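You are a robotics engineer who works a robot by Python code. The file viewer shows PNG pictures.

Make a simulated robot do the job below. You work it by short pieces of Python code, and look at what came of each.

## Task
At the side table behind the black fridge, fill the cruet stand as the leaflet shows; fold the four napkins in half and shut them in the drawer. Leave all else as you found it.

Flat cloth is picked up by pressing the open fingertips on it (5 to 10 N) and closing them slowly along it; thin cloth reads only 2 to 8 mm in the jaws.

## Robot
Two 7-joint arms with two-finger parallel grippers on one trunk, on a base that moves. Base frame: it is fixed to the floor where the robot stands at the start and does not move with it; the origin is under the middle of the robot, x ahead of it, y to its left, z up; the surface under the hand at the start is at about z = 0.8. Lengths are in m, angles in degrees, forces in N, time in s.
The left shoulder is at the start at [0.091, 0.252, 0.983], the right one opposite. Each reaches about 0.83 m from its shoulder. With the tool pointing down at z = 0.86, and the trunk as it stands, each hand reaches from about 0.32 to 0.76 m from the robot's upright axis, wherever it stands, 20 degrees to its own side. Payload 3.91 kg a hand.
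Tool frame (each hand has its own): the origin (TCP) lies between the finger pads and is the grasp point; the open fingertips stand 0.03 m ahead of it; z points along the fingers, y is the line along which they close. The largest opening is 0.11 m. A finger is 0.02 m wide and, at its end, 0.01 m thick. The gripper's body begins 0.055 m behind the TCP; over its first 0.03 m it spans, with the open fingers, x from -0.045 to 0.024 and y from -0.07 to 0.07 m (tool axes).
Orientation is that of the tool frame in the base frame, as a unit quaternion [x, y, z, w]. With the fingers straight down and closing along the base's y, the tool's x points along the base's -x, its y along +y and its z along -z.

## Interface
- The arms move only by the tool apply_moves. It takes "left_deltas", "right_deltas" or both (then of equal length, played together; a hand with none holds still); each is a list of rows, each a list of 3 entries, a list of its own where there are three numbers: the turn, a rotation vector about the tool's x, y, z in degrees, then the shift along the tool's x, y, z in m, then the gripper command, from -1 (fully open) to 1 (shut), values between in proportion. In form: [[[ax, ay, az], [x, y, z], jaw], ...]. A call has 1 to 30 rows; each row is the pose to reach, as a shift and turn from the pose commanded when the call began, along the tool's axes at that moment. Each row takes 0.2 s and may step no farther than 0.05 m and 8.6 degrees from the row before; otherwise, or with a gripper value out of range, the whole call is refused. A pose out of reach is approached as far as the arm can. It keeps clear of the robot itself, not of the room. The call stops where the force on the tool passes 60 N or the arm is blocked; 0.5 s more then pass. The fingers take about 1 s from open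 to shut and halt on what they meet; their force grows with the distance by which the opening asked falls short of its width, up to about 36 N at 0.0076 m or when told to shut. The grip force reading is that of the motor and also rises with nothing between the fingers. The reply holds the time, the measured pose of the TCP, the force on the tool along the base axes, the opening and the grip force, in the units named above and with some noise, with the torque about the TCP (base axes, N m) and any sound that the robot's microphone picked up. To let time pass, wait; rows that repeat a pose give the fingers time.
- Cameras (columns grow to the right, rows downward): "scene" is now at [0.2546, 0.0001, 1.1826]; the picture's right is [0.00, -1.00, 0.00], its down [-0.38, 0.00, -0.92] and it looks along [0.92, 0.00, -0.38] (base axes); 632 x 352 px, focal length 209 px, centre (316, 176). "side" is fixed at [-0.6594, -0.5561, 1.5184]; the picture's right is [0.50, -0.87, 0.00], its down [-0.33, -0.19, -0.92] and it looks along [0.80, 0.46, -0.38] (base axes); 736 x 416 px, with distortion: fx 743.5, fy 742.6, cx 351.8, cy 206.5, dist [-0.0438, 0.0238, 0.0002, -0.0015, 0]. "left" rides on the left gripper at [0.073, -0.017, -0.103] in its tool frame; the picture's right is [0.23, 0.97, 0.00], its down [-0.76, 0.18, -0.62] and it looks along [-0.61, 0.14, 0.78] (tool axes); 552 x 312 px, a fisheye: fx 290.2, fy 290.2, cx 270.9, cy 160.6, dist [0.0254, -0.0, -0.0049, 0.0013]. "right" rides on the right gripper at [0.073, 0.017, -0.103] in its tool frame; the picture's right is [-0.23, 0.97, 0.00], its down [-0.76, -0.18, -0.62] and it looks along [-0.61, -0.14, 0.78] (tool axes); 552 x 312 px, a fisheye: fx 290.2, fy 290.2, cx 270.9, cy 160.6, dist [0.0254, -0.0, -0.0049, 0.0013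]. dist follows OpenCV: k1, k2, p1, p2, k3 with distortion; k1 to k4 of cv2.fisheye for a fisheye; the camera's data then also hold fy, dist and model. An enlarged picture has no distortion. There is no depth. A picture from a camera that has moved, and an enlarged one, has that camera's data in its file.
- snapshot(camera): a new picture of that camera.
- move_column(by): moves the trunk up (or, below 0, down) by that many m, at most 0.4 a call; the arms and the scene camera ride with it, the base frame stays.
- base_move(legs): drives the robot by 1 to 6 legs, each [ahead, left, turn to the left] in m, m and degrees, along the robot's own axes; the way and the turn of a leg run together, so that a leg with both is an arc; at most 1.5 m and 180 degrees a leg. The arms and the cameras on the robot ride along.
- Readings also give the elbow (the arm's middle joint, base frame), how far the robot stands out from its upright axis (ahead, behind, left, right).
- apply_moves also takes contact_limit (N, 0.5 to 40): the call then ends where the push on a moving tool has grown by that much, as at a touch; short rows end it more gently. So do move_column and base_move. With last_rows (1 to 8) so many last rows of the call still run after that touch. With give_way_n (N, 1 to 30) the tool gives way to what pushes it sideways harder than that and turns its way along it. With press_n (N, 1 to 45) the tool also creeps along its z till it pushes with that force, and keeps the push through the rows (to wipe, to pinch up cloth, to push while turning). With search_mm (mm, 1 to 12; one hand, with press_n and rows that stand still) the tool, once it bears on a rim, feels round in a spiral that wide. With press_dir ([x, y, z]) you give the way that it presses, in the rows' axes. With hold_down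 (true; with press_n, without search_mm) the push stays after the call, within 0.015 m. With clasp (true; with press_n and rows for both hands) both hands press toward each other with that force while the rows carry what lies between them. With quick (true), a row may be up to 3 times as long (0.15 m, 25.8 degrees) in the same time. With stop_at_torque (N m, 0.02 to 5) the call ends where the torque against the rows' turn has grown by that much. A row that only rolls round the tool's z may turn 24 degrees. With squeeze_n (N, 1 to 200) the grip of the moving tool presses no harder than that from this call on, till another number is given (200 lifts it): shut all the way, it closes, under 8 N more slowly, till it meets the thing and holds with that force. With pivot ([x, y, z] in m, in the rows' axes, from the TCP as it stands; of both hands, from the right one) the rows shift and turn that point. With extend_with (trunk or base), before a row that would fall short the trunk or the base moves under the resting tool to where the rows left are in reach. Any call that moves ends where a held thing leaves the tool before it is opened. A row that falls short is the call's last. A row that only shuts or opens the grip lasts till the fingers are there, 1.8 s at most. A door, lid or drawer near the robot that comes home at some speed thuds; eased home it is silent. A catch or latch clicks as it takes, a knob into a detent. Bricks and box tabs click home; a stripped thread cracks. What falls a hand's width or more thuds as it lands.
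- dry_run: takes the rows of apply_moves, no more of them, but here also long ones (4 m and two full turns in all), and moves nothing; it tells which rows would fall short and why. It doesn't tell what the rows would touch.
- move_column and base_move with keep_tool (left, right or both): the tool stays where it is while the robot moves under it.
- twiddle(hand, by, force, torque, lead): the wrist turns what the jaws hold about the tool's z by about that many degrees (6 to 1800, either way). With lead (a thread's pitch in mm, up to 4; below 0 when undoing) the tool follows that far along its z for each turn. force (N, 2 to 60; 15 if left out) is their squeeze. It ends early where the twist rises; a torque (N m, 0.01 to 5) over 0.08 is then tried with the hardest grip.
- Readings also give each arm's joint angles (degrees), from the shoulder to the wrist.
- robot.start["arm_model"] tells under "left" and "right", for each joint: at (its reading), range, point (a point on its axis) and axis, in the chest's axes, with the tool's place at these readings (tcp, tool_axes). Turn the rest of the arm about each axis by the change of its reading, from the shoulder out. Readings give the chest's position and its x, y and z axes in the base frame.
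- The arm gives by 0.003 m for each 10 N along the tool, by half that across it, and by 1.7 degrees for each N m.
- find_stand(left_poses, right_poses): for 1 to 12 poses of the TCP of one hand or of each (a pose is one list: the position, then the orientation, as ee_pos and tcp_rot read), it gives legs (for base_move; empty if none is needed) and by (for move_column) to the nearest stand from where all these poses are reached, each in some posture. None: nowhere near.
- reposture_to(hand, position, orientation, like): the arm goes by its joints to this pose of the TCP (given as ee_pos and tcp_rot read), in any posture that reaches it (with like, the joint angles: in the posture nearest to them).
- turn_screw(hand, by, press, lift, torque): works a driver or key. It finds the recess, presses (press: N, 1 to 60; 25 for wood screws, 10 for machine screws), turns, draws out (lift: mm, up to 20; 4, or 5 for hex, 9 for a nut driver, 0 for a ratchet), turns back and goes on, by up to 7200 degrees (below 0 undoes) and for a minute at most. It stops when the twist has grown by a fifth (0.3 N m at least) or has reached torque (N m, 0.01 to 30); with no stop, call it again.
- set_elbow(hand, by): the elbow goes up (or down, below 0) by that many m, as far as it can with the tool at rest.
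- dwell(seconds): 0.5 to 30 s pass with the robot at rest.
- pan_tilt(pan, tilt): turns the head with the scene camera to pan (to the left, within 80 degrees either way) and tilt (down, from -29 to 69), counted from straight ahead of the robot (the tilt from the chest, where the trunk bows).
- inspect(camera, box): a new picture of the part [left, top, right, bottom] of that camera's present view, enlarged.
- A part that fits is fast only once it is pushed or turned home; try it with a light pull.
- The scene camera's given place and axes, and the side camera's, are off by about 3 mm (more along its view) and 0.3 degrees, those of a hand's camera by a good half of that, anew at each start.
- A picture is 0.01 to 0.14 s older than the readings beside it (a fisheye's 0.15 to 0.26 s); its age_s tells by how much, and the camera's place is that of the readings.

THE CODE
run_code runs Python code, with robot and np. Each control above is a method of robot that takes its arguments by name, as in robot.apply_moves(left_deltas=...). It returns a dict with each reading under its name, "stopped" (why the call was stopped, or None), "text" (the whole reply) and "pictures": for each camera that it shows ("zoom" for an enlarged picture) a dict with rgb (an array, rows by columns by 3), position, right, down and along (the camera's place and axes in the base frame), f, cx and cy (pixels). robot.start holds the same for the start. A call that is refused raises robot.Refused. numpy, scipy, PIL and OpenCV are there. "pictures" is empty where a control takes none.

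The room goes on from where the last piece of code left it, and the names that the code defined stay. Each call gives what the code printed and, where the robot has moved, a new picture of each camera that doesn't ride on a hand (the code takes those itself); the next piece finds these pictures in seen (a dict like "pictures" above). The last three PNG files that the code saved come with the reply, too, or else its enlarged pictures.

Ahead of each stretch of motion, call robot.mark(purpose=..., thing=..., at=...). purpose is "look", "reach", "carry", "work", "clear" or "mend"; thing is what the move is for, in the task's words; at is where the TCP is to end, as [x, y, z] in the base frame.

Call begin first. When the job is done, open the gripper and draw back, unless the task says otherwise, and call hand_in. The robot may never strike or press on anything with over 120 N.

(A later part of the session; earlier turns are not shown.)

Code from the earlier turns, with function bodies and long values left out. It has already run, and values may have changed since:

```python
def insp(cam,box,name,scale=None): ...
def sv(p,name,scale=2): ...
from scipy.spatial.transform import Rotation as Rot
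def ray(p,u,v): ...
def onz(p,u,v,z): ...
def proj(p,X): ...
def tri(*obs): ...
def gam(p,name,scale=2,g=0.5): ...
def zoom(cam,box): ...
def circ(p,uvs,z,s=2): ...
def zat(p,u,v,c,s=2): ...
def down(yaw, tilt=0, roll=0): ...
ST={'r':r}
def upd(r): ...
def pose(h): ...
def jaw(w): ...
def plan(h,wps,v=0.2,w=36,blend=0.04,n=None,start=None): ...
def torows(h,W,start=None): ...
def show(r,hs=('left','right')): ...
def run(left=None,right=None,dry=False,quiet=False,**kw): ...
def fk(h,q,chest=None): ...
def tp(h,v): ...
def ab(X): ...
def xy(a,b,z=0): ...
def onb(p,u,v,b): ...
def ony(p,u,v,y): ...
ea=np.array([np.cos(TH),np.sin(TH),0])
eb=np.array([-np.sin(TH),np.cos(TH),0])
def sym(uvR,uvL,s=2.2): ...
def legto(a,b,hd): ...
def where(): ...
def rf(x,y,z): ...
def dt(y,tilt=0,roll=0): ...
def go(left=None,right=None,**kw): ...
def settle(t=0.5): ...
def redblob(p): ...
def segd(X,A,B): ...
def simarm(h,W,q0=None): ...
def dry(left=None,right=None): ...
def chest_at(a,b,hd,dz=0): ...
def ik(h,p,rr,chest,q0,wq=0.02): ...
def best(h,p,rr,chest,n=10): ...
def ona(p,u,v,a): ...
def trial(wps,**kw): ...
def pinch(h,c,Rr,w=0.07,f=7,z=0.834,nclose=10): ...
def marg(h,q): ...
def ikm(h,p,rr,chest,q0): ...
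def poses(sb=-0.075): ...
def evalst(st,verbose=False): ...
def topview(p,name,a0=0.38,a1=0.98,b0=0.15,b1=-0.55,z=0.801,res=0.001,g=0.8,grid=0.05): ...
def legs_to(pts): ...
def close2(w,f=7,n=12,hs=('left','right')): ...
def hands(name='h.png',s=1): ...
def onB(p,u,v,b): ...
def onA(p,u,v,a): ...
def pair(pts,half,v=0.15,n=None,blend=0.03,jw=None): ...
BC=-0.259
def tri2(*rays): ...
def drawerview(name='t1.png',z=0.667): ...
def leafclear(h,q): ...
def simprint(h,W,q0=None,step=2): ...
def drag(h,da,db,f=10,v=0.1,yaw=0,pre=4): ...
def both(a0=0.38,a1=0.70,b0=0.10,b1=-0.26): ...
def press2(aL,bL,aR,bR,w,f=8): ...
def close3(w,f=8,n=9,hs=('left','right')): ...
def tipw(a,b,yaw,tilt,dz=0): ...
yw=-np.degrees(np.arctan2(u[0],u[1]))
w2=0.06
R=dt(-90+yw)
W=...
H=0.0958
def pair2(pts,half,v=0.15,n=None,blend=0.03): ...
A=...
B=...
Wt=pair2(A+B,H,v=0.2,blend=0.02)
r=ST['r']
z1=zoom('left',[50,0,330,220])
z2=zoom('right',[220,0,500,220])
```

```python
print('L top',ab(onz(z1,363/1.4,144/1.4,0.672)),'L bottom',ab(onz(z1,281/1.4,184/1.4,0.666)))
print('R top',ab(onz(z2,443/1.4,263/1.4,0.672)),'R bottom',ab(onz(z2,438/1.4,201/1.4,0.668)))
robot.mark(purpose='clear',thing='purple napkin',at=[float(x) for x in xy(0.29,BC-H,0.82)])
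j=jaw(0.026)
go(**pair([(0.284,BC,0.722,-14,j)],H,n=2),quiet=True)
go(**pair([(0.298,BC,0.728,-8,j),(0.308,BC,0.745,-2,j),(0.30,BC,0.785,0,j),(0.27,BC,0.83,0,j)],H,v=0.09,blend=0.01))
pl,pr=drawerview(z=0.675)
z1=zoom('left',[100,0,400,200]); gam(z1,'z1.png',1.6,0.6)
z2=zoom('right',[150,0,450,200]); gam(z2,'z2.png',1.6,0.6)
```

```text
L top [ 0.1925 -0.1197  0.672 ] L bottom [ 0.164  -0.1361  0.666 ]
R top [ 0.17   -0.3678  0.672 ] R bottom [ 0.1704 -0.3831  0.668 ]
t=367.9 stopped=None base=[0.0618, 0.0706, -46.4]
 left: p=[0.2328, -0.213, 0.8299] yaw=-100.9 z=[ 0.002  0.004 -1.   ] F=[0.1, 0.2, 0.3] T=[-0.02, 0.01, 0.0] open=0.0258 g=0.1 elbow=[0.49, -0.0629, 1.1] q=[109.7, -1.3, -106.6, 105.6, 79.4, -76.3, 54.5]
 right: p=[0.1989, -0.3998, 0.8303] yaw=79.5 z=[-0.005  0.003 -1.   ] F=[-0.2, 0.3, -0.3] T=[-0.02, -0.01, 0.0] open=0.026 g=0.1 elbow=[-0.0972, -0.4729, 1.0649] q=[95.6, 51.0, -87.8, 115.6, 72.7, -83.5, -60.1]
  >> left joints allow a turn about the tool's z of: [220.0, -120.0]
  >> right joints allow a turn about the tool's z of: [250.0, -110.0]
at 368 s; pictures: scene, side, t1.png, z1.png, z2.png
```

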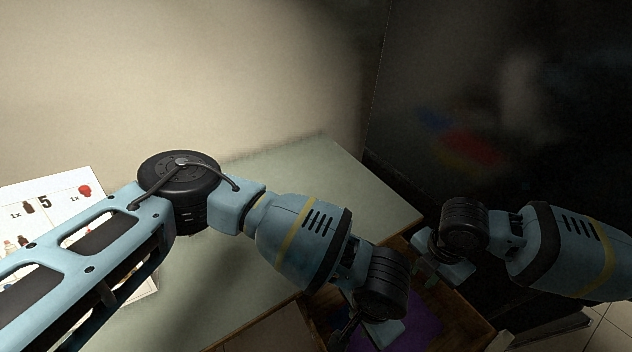

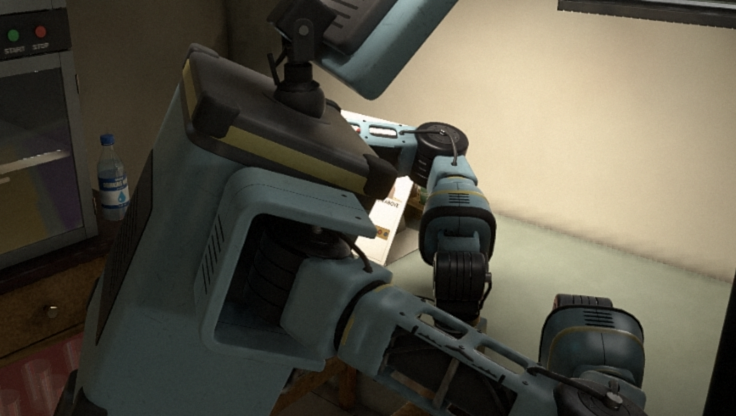

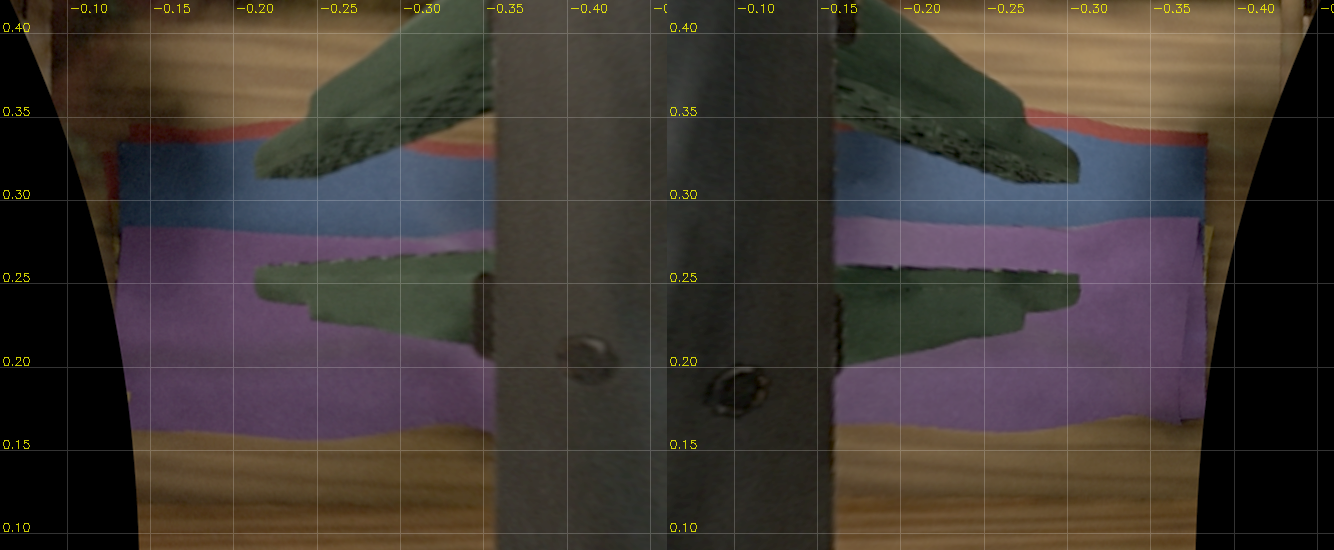

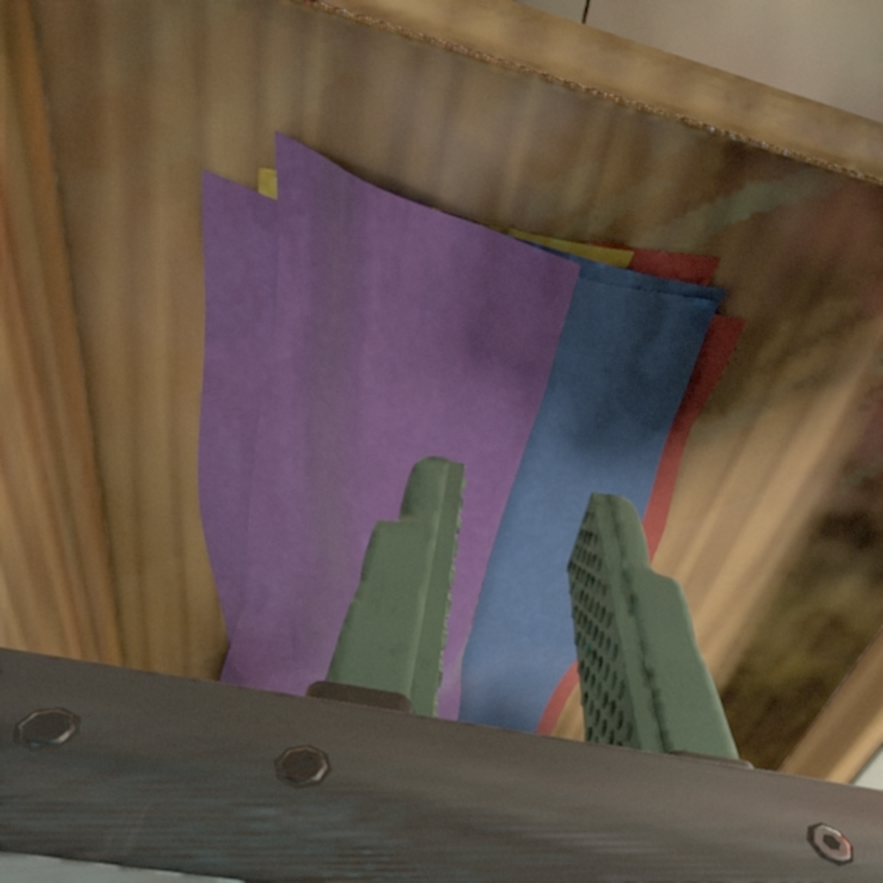

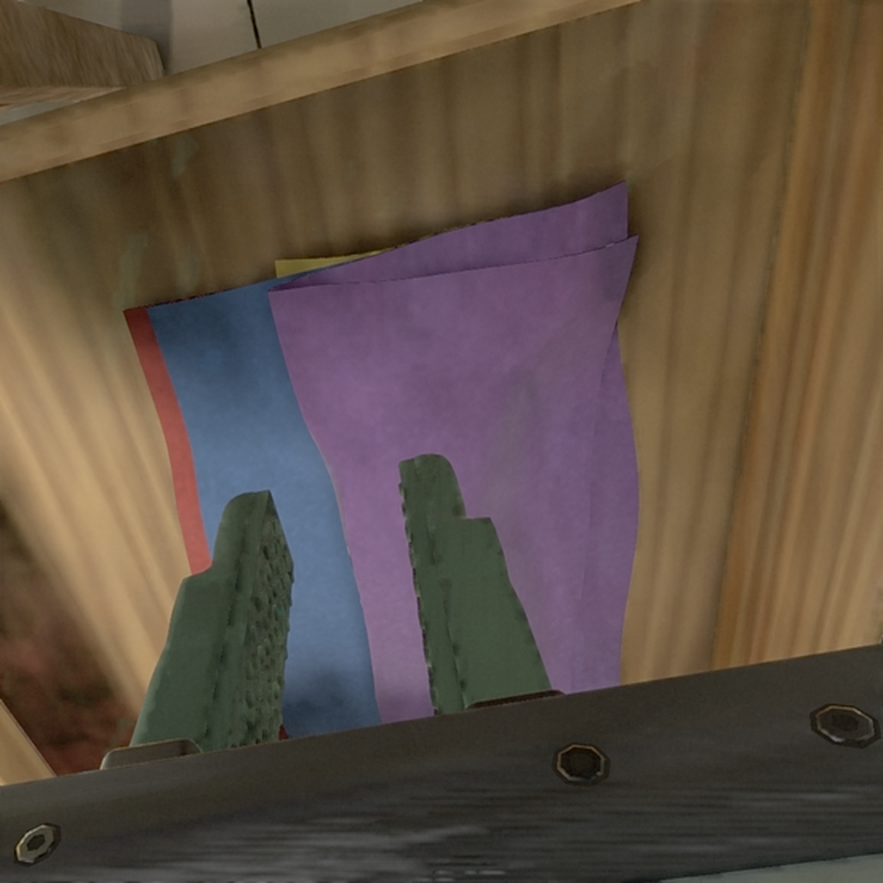

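```python
for z in (0.666,0.672,0.678,0.684):
    print(z,'top',ab(onz(z1,276/1.6,131/1.6,z)),'bottom',ab(onz(z1,203/1.6,171/1.6,z)),'fold',ab(onz(z1,580/1.6,263/1.6,z)),'yellow fold',ab(onz(z1,259/1.6,168/1.6,z)))
print(ab(z1['position']))
print('R',ab(onz(z2,638/1.6,235/1.6,0.672)),ab(onz(z2,627/1.6,181/1.6,0.668)),ab(onz(z2,269/1.6,291/1.6,0.678)))
zs=zoom('scene',[330,280,470,352]); gam(zs,'z3.png',2,0.45)
```

```text
0.666 top [ 0.1826 -0.1211  0.666 ] bottom [ 0.1599 -0.1372  0.666 ] fold [ 0.286  -0.1349  0.666 ] yellow fold [ 0.1775 -0.1323  0.666 ]
0.672 top [ 0.1842 -0.1205  0.672 ] bottom [ 0.162  -0.1362  0.672 ] fold [ 0.2852 -0.134   0.672 ] yellow fold [ 0.1792 -0.1314  0.672 ]
0.678 top [ 0.1857 -0.1198  0.678 ] bottom [ 0.1641 -0.1352  0.678 ] fold [ 0.2845 -0.1331  0.678 ] yellow fold [ 0.1808 -0.1305  0.678 ]
0.684 top [ 0.1873 -0.1192  0.684 ] bottom [ 0.1661 -0.1342  0.684 ] fold [ 0.2837 -0.1321  0.684 ] yellow fold [ 0.1825 -0.1296  0.684 ]
[ 0.2524 -0.0929  0.9339]
R [ 0.1639 -0.3669  0.672 ] [ 0.1667 -0.3827  0.668 ] [ 0.2881 -0.379   0.678 ]
at 368 s; pictures: z3.png
```

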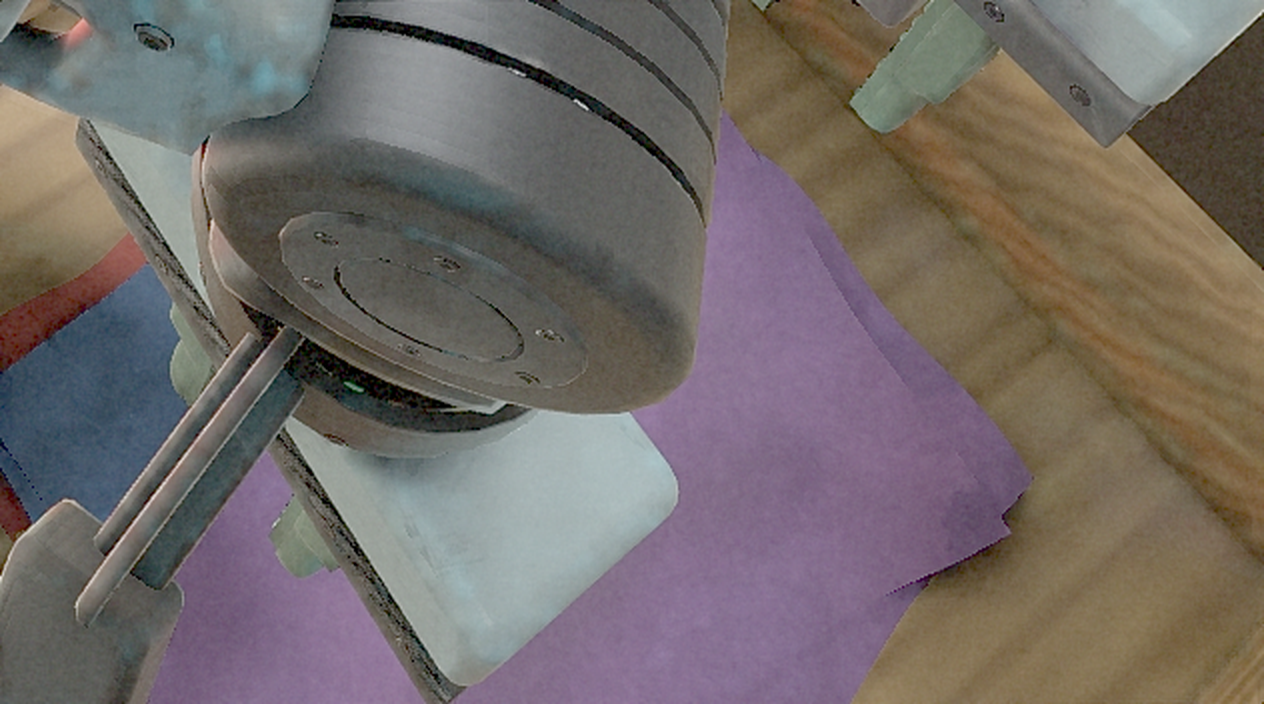

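```python
robot.mark(purpose='mend',thing='purple napkin',at=[float(x) for x in xy(0.187,-0.16,0.70)])
go(left=plan('left',[(xy(0.207,-0.151,0.75),dt(-90),jaw(0.006)),(xy(0.204,-0.15,0.706),None,None)],v=0.13,blend=0.02),quiet=True)
print(ST['r']['left_ft_force'])
r=drag('left',-0.016,-0.010,f=2.5,v=0.03,pre=5); print(ab(r['left_ee_pos']))
z1=zoom('left',[170,0,470,220]); gam(z1,'z1.png',1.6,0.6)
z2=zoom('right',[150,0,450,200]); gam(z2,'z2.png',1.6,0.6)
```

```text
[0.0, 0.4, 0.5]
t=372.6 stopped=None base=[0.0617, 0.0706, -46.4]
 left: p=[0.1543, -0.1923, 0.6981] yaw=-101.2 z=[-0.001  0.004 -1.   ] F=[0.1, 0.5, 0.5] T=[-0.07, 0.0, 0.0] open=0.0056 g=0.1 elbow=[0.4142, -0.08, 1.0109] q=[93.7, -13.4, -119.4, 92.1, 66.0, -68.7, 60.7]
  >> left joints allow a turn about the tool's z of: [70.0, -150.0]
[ 0.1882 -0.1593  0.6981]
at 373 s; pictures: scene, side, z1.png, z2.png
```

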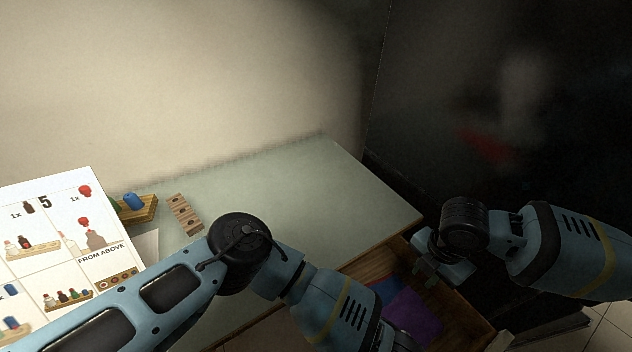

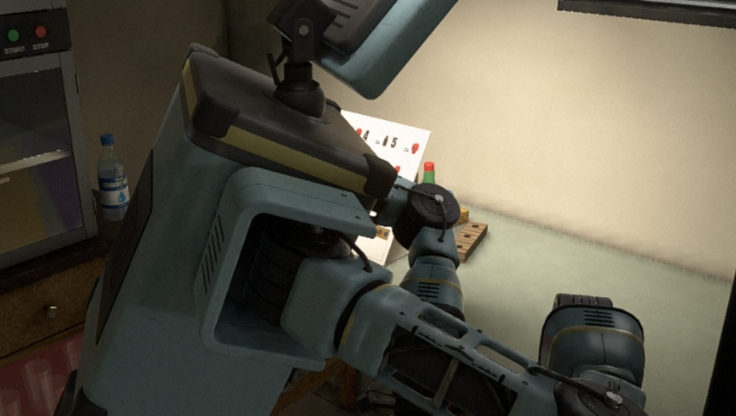

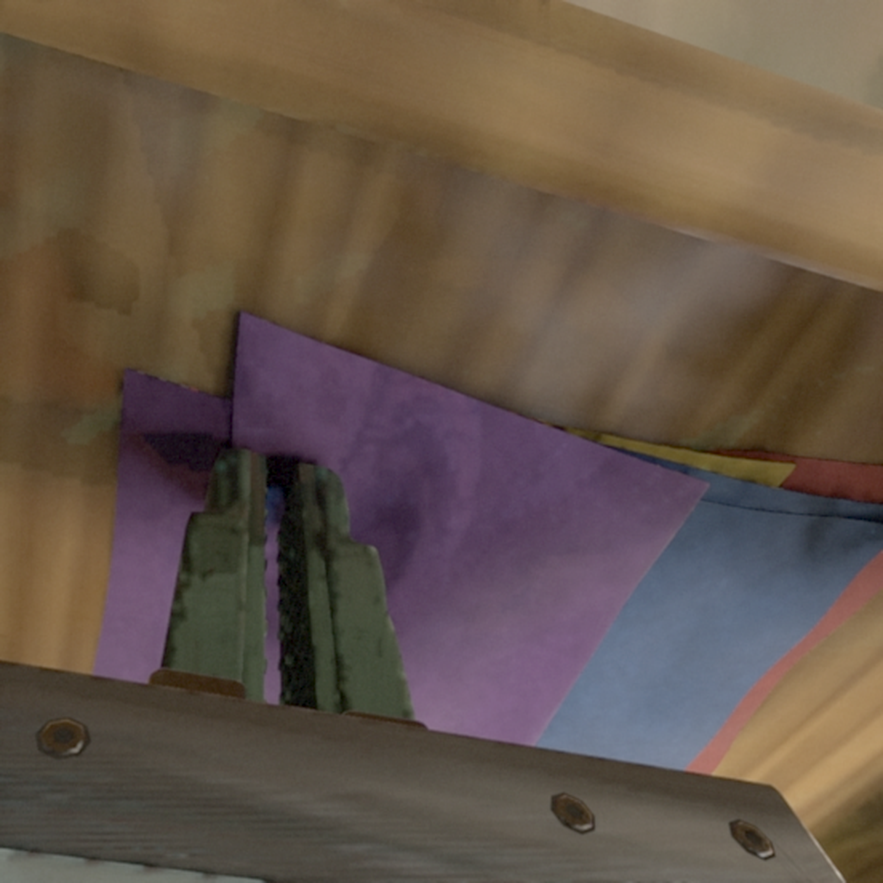

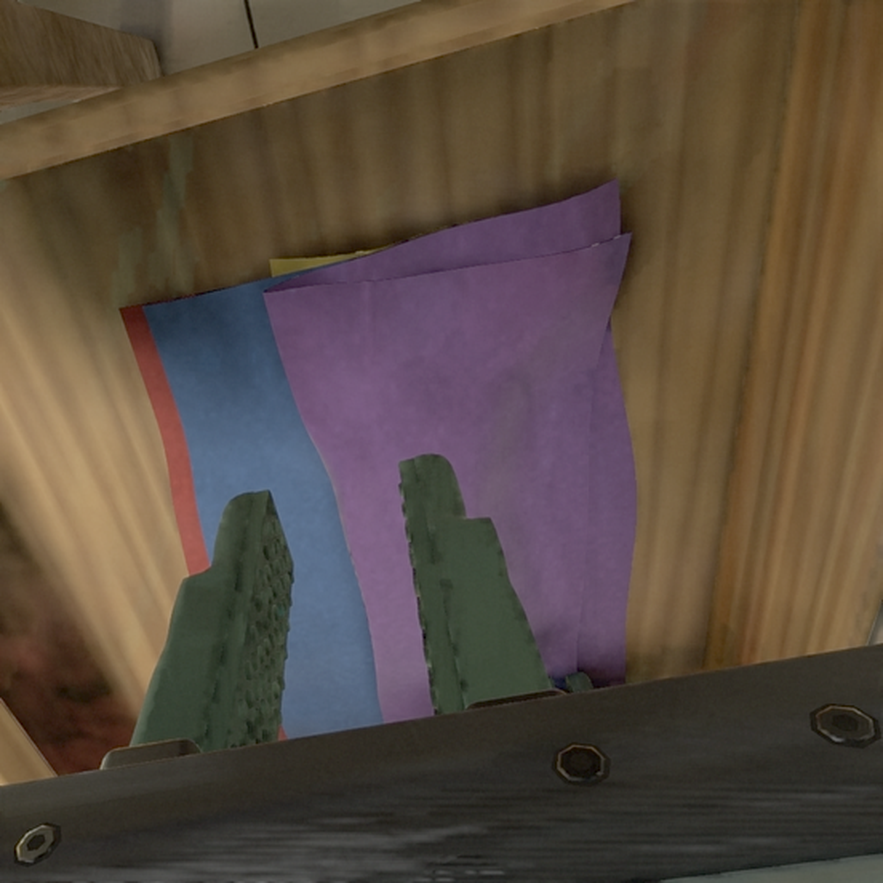

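```python
for z in (0.666,0.672):
    print(z,'top',ab(onz(z1,240/1.6,312/1.6,z)),'bottom',ab(onz(z1,125/1.6,369/1.6,z)),'fold',ab(onz(z1,710/1.6,485/1.6,z)),'yellow corner',ab(onz(z1,795/1.6,464/1.6,z)))
pl,pr=drawerview(z=0.67)
z1=zoom('left',[200,80,320,190]); gam(z1,'z1.png',1.6,0.5)
```

```text
0.666 top [ 0.1744 -0.1229  0.666 ] bottom [ 0.154  -0.1388  0.666 ] fold [ 0.285  -0.1353  0.666 ] yellow corner [ 0.3    -0.1266  0.666 ]
0.672 top [ 0.1743 -0.1214  0.672 ] bottom [ 0.1548 -0.1365  0.672 ] fold [ 0.28   -0.1332  0.672 ] yellow corner [ 0.2944 -0.1248  0.672 ]
at 373 s; pictures: t1.png, z1.png
```

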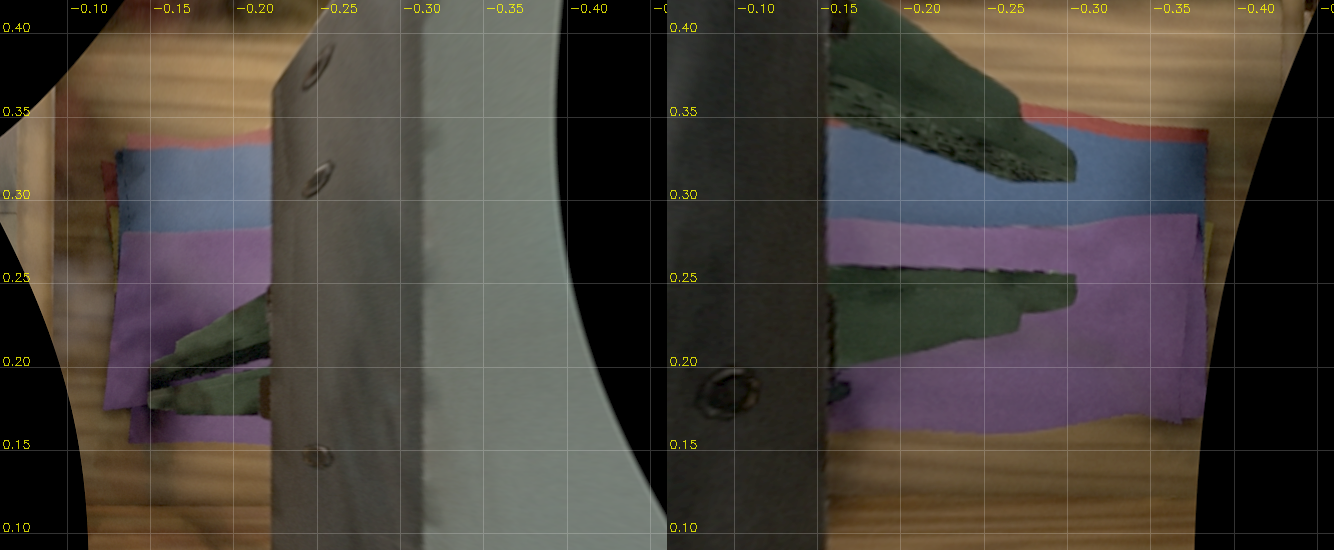

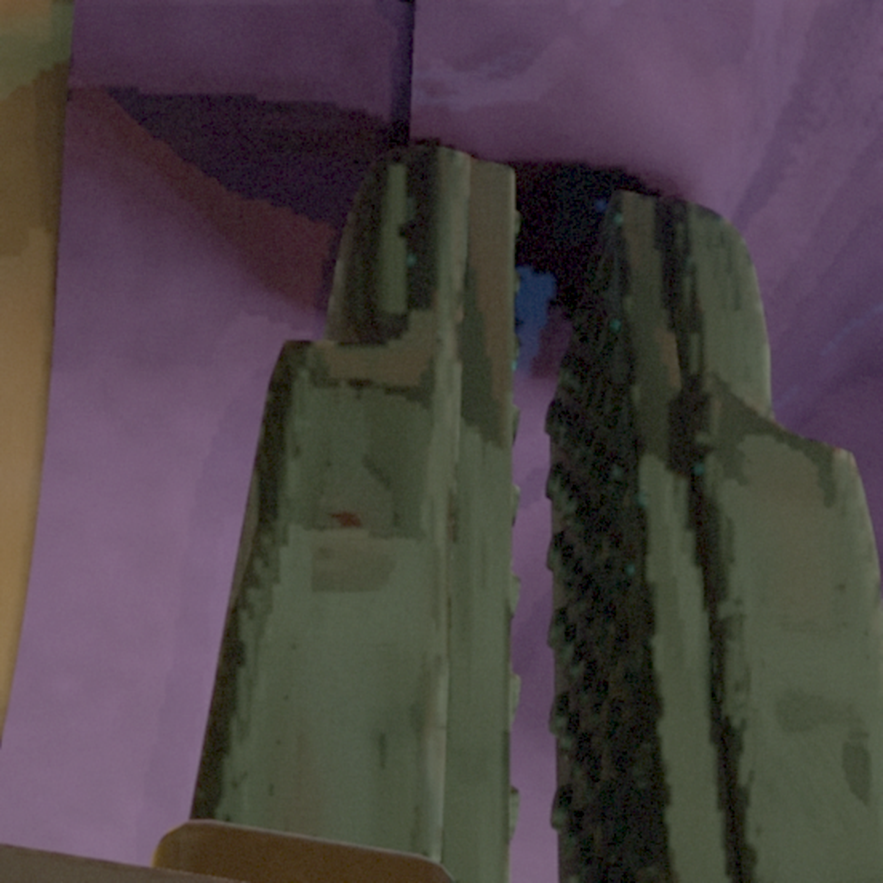

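```python
robot.mark(purpose='clear',thing='purple napkin',at=[float(x) for x in xy(0.188,-0.159,0.783)])
r=upd(robot.move_column(by=0.085)); show(r); where()
pl,pr=drawerview(z=0.67)
def corner(a,t,b=-0.305,z=0.715):
    R=dt(0,t); return xy(a,b,z)-R.apply([-0.008,0,0.029]),R
Wr=plan('right',[(xy(0.10,-0.33,0.86),dt(35,15),jaw(0.01)),(*corner(0.055,30,z=0.785),1),(*corner(0.066,32),1),(*corner(0.25,55),1),(*corner(0.33,63),1),(*corner(0.42,63),1)],v=0.2)
simprint('right',Wr,step=3); run(right=Wr,dry=True)
Wl=plan('left',[(xy(0.20,-0.15,0.86),dt(-85),jaw(0.04)),(xy(0.30,-0.07,0.94),dt(-65),jaw(0.07))],v=0.2)
simprint('left',Wl,step=3)
```

```text
t=374.2 stopped=None base=[0.0617, 0.0706, -46.4]
 left: p=[0.1543, -0.1915, 0.7814] yaw=-101.2 z=[-0.    -0.003 -1.   ] F=[-0.6, -0.1, 0.2] T=[0.01, -0.09, 0.0] open=0.0056 g=0.0 elbow=[0.381, 0.0139, 1.014] q=[59.5, -5.5, -97.1, 86.0, 47.4, -85.7, 40.9]
 right: p=[0.1979, -0.3997, 0.9126] yaw=79.3 z=[-0.007  0.005 -1.   ] F=[-0.1, 0.6, 0.0] T=[-0.09, -0.01, 0.0] open=0.026 g=0.1 elbow=[-0.108, -0.4268, 1.109] q=[69.0, 45.2, -70.6, 105.8, 66.9, -91.3, -69.1]
axis [0.0471 0.0811] hd -35.4 chest [0.0505 0.0791 1.2447] out [0.49, 0.28, 0.31, 0.54]
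  left tcp [ 0.188  -0.1585  0.7814] sh [0.2117 0.2738 1.2405] el [0.3711 0.0861 1.0146] wr [ 0.1875 -0.1581  0.9718]
  right tcp [ 0.2705 -0.3546  0.9126] sh [-0.0787 -0.1381  1.2404] el [-0.0249 -0.4406  1.1088] wr [ 0.2717 -0.355   1.1029]
[ 0.26 -0.35  0.91] [ 68.  47. -70. 107.  67. -90. -66.] 0.0 [-0.04 -0.44  1.11] 0.673
[ 0.2  -0.34  0.89] [ 59.  58. -67. 118.  67. -82. -48.] 0.0 [-0.11 -0.44  1.11] 0.712
[ 0.14 -0.34  0.87] [ 48.  70. -66. 126.  65. -67. -29.] 0.0 [-0.18 -0.44  1.14] 0.755
[ 0.09 -0.32  0.85] [ 37.  81. -68. 131.  54. -47.  -7.] 0.0 [-0.23 -0.43  1.17] 0.789
[ 0.05 -0.31  0.82] [ 23.  85. -71. 132.  18. -31.  35.] 0.0 [-0.25 -0.42  1.19] 0.805
[ 0.05 -0.3   0.75] [ 12.  74. -67. 120.  -9. -26.  60.] 0.0 [-0.25 -0.4   1.12] 0.792
[ 0.16 -0.31  0.73] [ 14.  59. -61. 107. -18. -19.  62.] 0.0 [-0.22 -0.37  1.05] 0.734
[ 0.28 -0.3   0.72] [ 18.  40. -52.  91. -26.  -8.  61.] 0.0 [-0.15 -0.32  0.97] 0.669
[ 0.38 -0.31  0.72] [ 31.  28. -57.  74. -24.  -5.  61.] 0.0 [-0.06 -0.31  0.96] 0.608
[ 0.39 -0.31  0.72] [ 33.  26. -58.  72. -24.  -5.  61.] 0.0 [-0.05 -0.31  0.96] 0.601
every row is in reach
[ 0.19 -0.16  0.8 ] [ 60.  -5. -96.  89.  48. -88.  43.] 0.0 [0.38 0.09 1.02] 0.268
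[ 0.23 -0.13  0.88] [ 65.   3. -88. 106.  54. -99.  54.] 0.0 [0.42 0.11 1.04] 0.228
[ 0.29 -0.08  0.93] [  67.   16.  -79.  119.   60. -106.   64.] 0.0 [0.47 0.17 1.05] 0.176
[ 0.3  -0.07  0.94] [  67.   17.  -78.  120.   60. -106.   65.] 0.0 [0.47 0.18 1.06] 0.172
at 374 s; pictures: scene, side, t1.png
```

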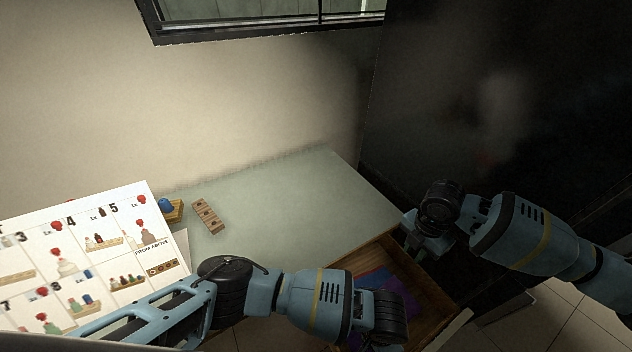

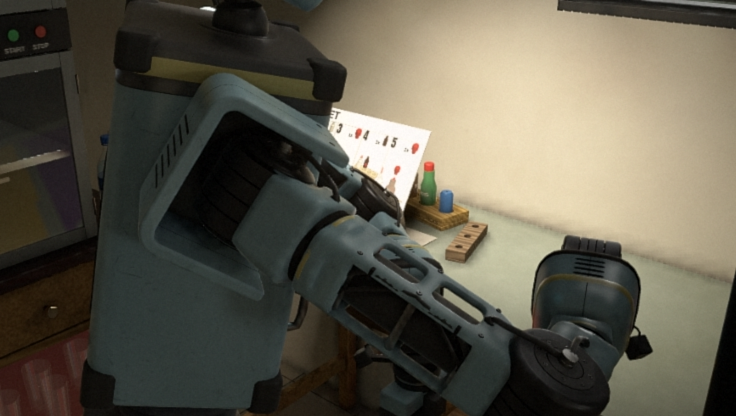

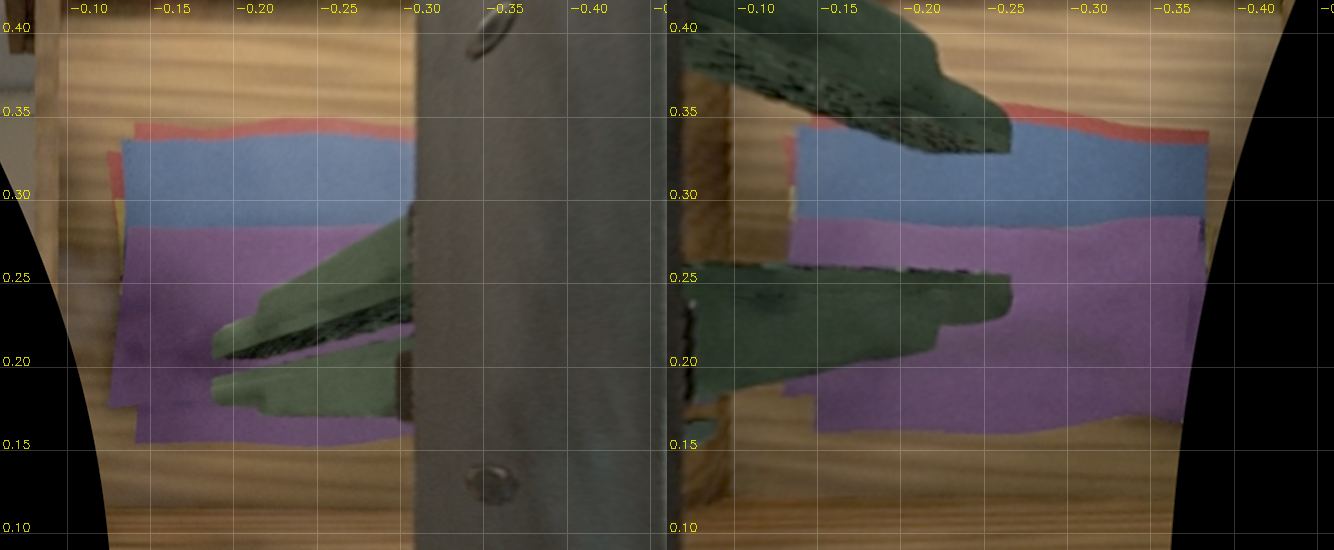

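```python
robot.mark(purpose='reach',thing='drawer',at=[float(x) for x in corner(0.068,32)[0]])
Wr=plan('right',[(xy(0.10,-0.33,0.86),dt(35,15),jaw(0.012)),(*corner(0.055,30,z=0.785),1),(*corner(0.068,32),1)],v=0.2,blend=0.02)
Wl=plan('left',[(xy(0.20,-0.15,0.86),dt(-85),jaw(0.04)),(xy(0.30,-0.07,0.94),dt(-65),jaw(0.07))],v=0.15)
go(left=Wl,right=Wr); where()
pl,pr=hands(s=1.3)
z3=zoom('scene',[330,220,560,352]); gam(z3,'z3.png',2,0.5)
```

```text
t=378.2 stopped=None base=[0.0617, 0.0706, -46.4]
 left: p=[0.281, -0.1269, 0.942] yaw=-76.1 z=[ 0.003 -0.002 -1.   ] F=[0.0, 0.2, 0.5] T=[-0.02, -0.01, 0.0] open=0.0686 g=0.0 elbow=[0.5161, 0.0699, 1.0949] q=[75.4, 18.1, -85.3, 120.3, 65.5, -99.1, 69.2]
 right: p=[-0.0117, -0.3084, 0.7362] yaw=-11.2 z=[ 0.521 -0.105 -0.847] F=[0.9, -1.3, 0.1] T=[0.16, 0.12, 0.09] open=0.0 g=27.3 elbow=[-0.3212, -0.3421, 1.1169] q=[11.2, 73.0, -67.1, 117.9, -9.2, -25.6, 59.5]
  >> left joints allow a turn about the tool's z of: [250.0, -110.0]
  >> right joints allow a turn about the tool's z of: [230.0, -280.0]
axis [0.0471 0.0811] hd -35.4 chest [0.0506 0.0792 1.2446] out [0.38, 0.28, 0.39, 0.64]
  left tcp [ 0.3001 -0.071   0.942 ] sh [0.2118 0.2739 1.2403] el [0.4932 0.1672 1.0951] wr [ 0.2994 -0.0701  1.1317]
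  right tcp [ 0.0474 -0.305   0.7362] sh [-0.0786 -0.138   1.2403] el [-0.2498 -0.3969  1.1164] wr [-0.0534 -0.3039  0.897 ]
at 378 s; pictures: scene, side, h.png, z3.png
```

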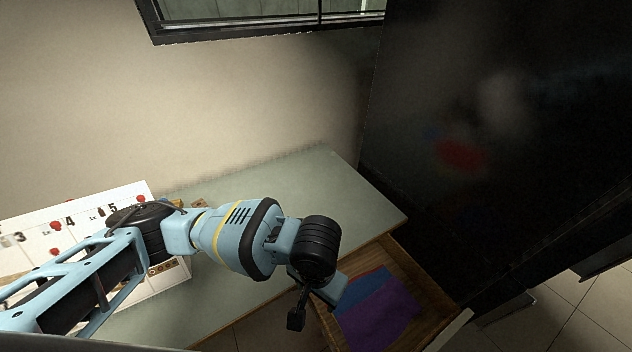

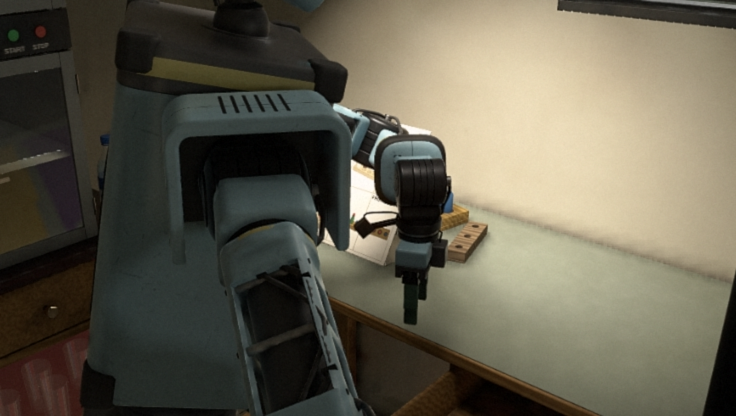

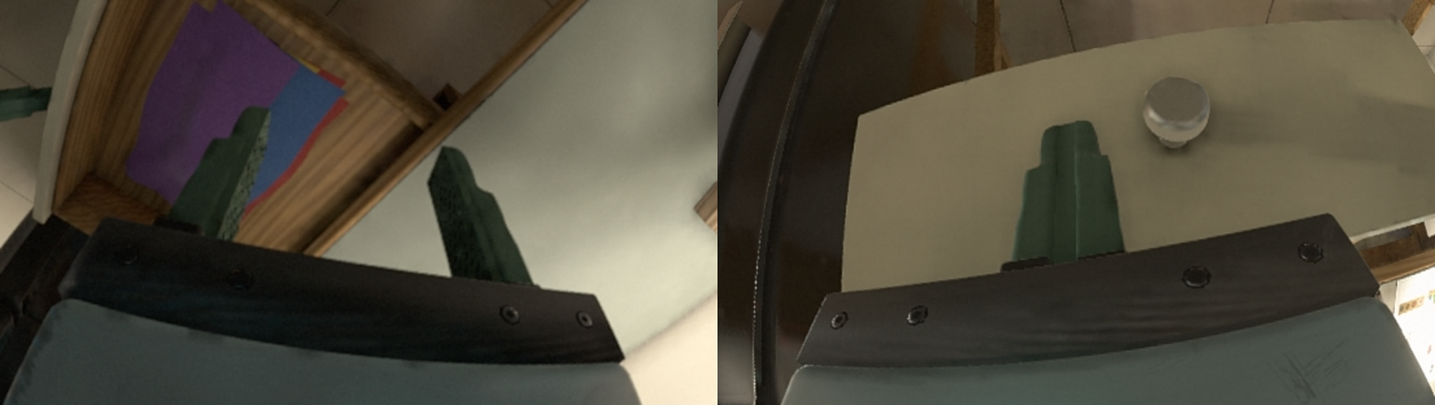

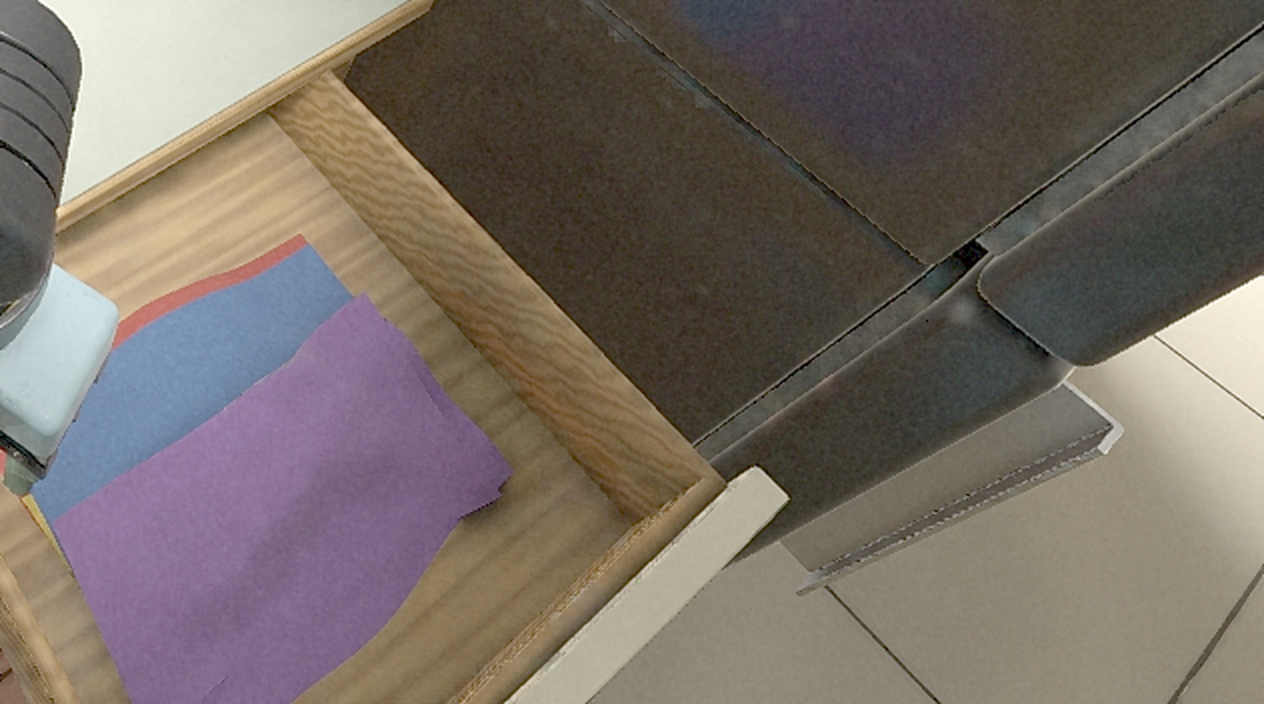

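```python
robot.mark(purpose='work',thing='drawer',at=[float(x) for x in corner(0.417,60)[0]])
W0=[(*corner(a,t),1) for a,t in ((0.073,32.3),(0.079,32.8),(0.085,33.5),(0.091,34.2),(0.099,35.2))]
W1=plan('right',[(*corner(0.26,55),1),(*corner(0.33,60),1),(*corner(0.392,60),1)],v=0.09,start=W0[-1][:2])
go(right=W0+W1); where()
pl,pr=hands(s=1.3)
```

```text
t=383.2 stopped=None base=[0.0617, 0.0706, -46.4]
 right: p=[0.2918, -0.3671, 0.7227] yaw=-11.2 z=[ 0.848 -0.167 -0.504] F=[-10.6, 0.1, 2.0] T=[0.19, 0.2, 0.24] open=0.0 g=28.1 elbow=[-0.137, -0.3101, 0.9679] q=[32.1, 32.4, -61.5, 80.0, -16.8, -10.3, 57.6]
  >> right joints allow a turn about the tool's z of: [240.0, -320.0]
axis [0.0471 0.0811] hd -35.4 chest [0.0494 0.0794 1.2447] out [0.5, 0.28, 0.39, 0.49]
  left tcp [ 0.2992 -0.0709  0.9422] sh [0.2105 0.2741 1.2406] el [0.4921 0.1674 1.0957] wr [ 0.2984 -0.0702  1.1316]
  right tcp [ 0.3565 -0.3047  0.7227] sh [-0.0798 -0.1379  1.2403] el [-0.0768 -0.3308  0.9675] wr [ 0.1923 -0.3047  0.8184]
at 383 s; pictures: scene, side, h.png
```

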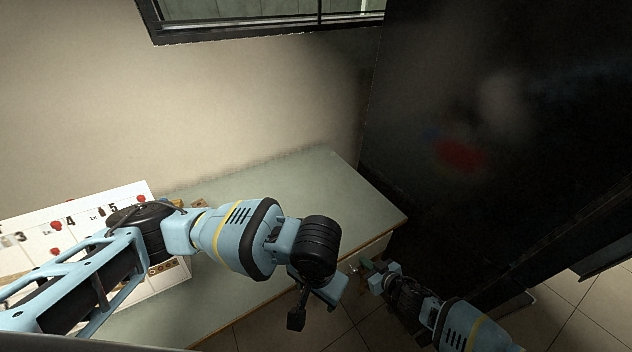

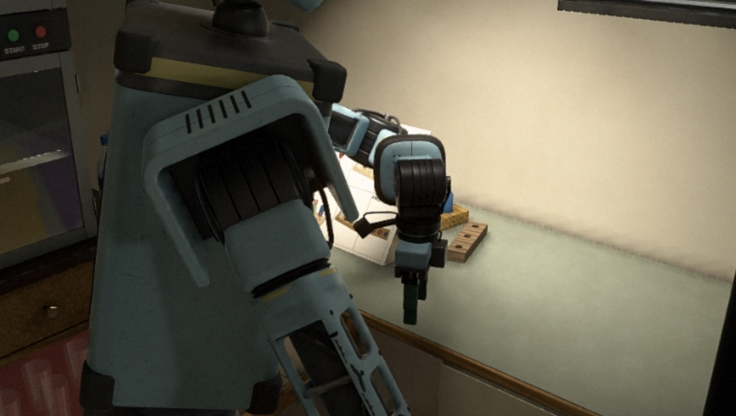

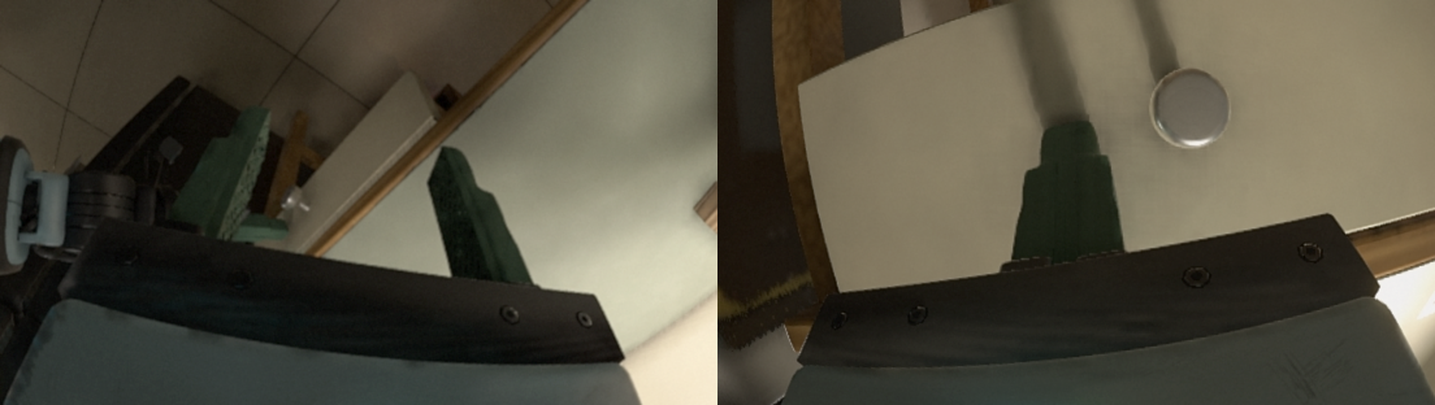

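```python
R=pose('right')[1]; d=R.inv().apply(ea)
rows=[[[0,0,0],[float(x) for x in d*0.003*k],1.0] for k in range(1,18)]
r=upd(robot.apply_moves(right_deltas=rows,contact_limit=13)); show(r,['right']); print('corner',ab(pose('right')[0]+pose('right')[1].apply([-0.008,0,0.029])))
pl,pr=hands(s=1.3)
z1=zoom('left',[180,20,400,220]); gam(z1,'z1.png',1.6,0.6)
```

```text
t=386.5 stopped=stopped in row 14 (right hand): the force on the tool changed by as much as was asked; the commanded pose now lies on the row's line, as far along as the tool got base=[0.0619, 0.0705, -46.4]
 right: p=[0.3224, -0.3732, 0.7226] yaw=-11.2 z=[ 0.846 -0.167 -0.506] F=[-4.7, -2.3, 1.4] T=[0.16, 0.22, 0.19] open=0.0 g=28.4 elbow=[-0.1061, -0.3141, 0.9679] q=[36.6, 28.7, -64.0, 74.7, -14.4, -10.0, 56.9]
  >> right joints allow a turn about the tool's z of: [240.0, -320.0]
  >> heard: thud
  >> stopped in row 14 (right hand): the force on the tool changed by as much as was asked; the commanded pose now lies on the row's line, as far along as the tool got
corner [ 0.4167 -0.3049  0.7148]
at 386 s; pictures: scene, side, h.png, z1.png
```

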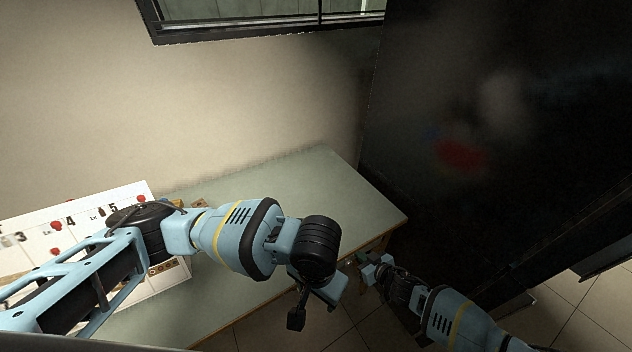

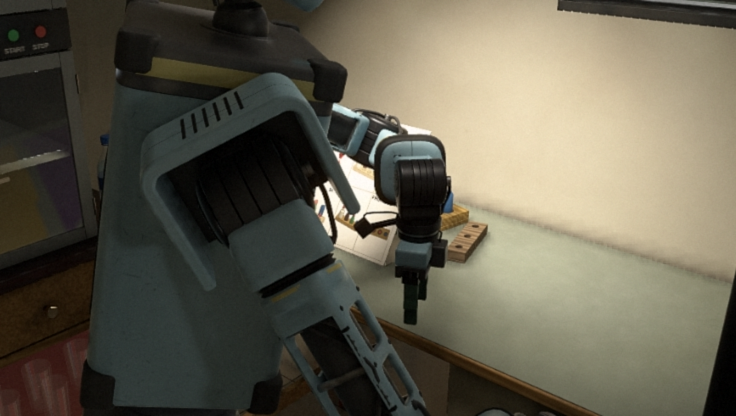

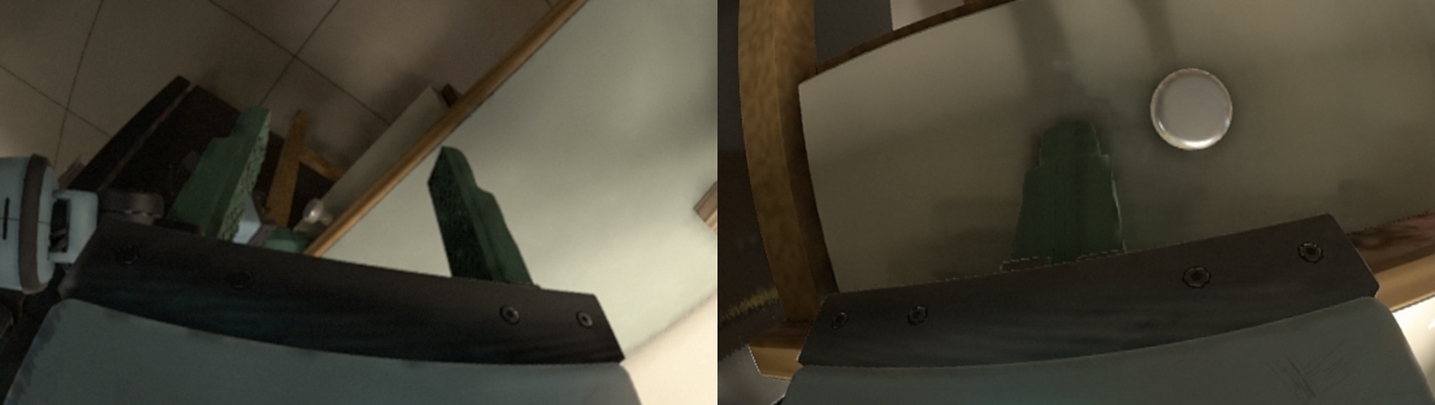

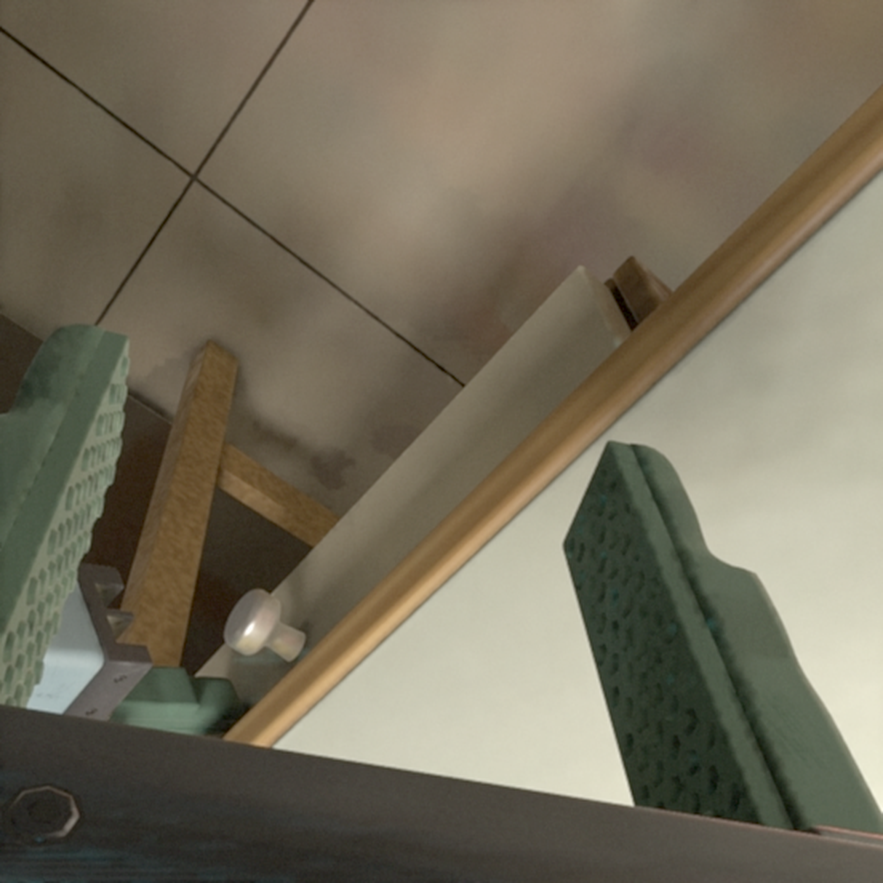

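```python
robot.mark(purpose='clear',thing='drawer',at=[float(x) for x in corner(0.28,52,z=0.745)[0]])
go(right=plan('right',[(*corner(0.36,60),1),(*corner(0.28,52,z=0.745),jaw(0.07))],v=0.12)); where()
pl,pr=hands(s=1.3)
zr=zoom('right',[180,0,460,200]); gam(zr,'z1.png',1.4,0.6)
zl=zoom('left',[180,20,400,220]); gam(zl,'z2.png',1.4,0.6)
```

```text
t=389.1 stopped=None base=[0.0618, 0.0706, -46.4]
 right: p=[0.1904, -0.3479, 0.7564] yaw=-10.9 z=[ 0.777 -0.151 -0.611] F=[1.3, -2.1, 0.6] T=[0.18, 0.18, 0.2] open=0.07 g=0.0 elbow=[-0.2278, -0.3392, 1.0198] q=[27.3, 50.8, -65.0, 103.7, -8.5, -21.2, 55.4]
  >> right joints allow a turn about the tool's z of: [230.0, -300.0]
axis [0.0472 0.0811] hd -35.4 chest [0.0507 0.0794 1.2447] out [0.44, 0.28, 0.39, 0.57]
  left tcp [ 0.3    -0.0708  0.9419] sh [0.2118 0.2741 1.2404] el [0.4933 0.1674 1.0953] wr [ 0.2997 -0.0702  1.1313]
  right tcp [ 0.2533 -0.3052  0.7564] sh [-0.0785 -0.1378  1.2404] el [-0.1582 -0.3762  1.0202] wr [ 0.1038 -0.3052  0.8731]
at 389 s; pictures: scene, side, h.png, z1.png, z2.png
```

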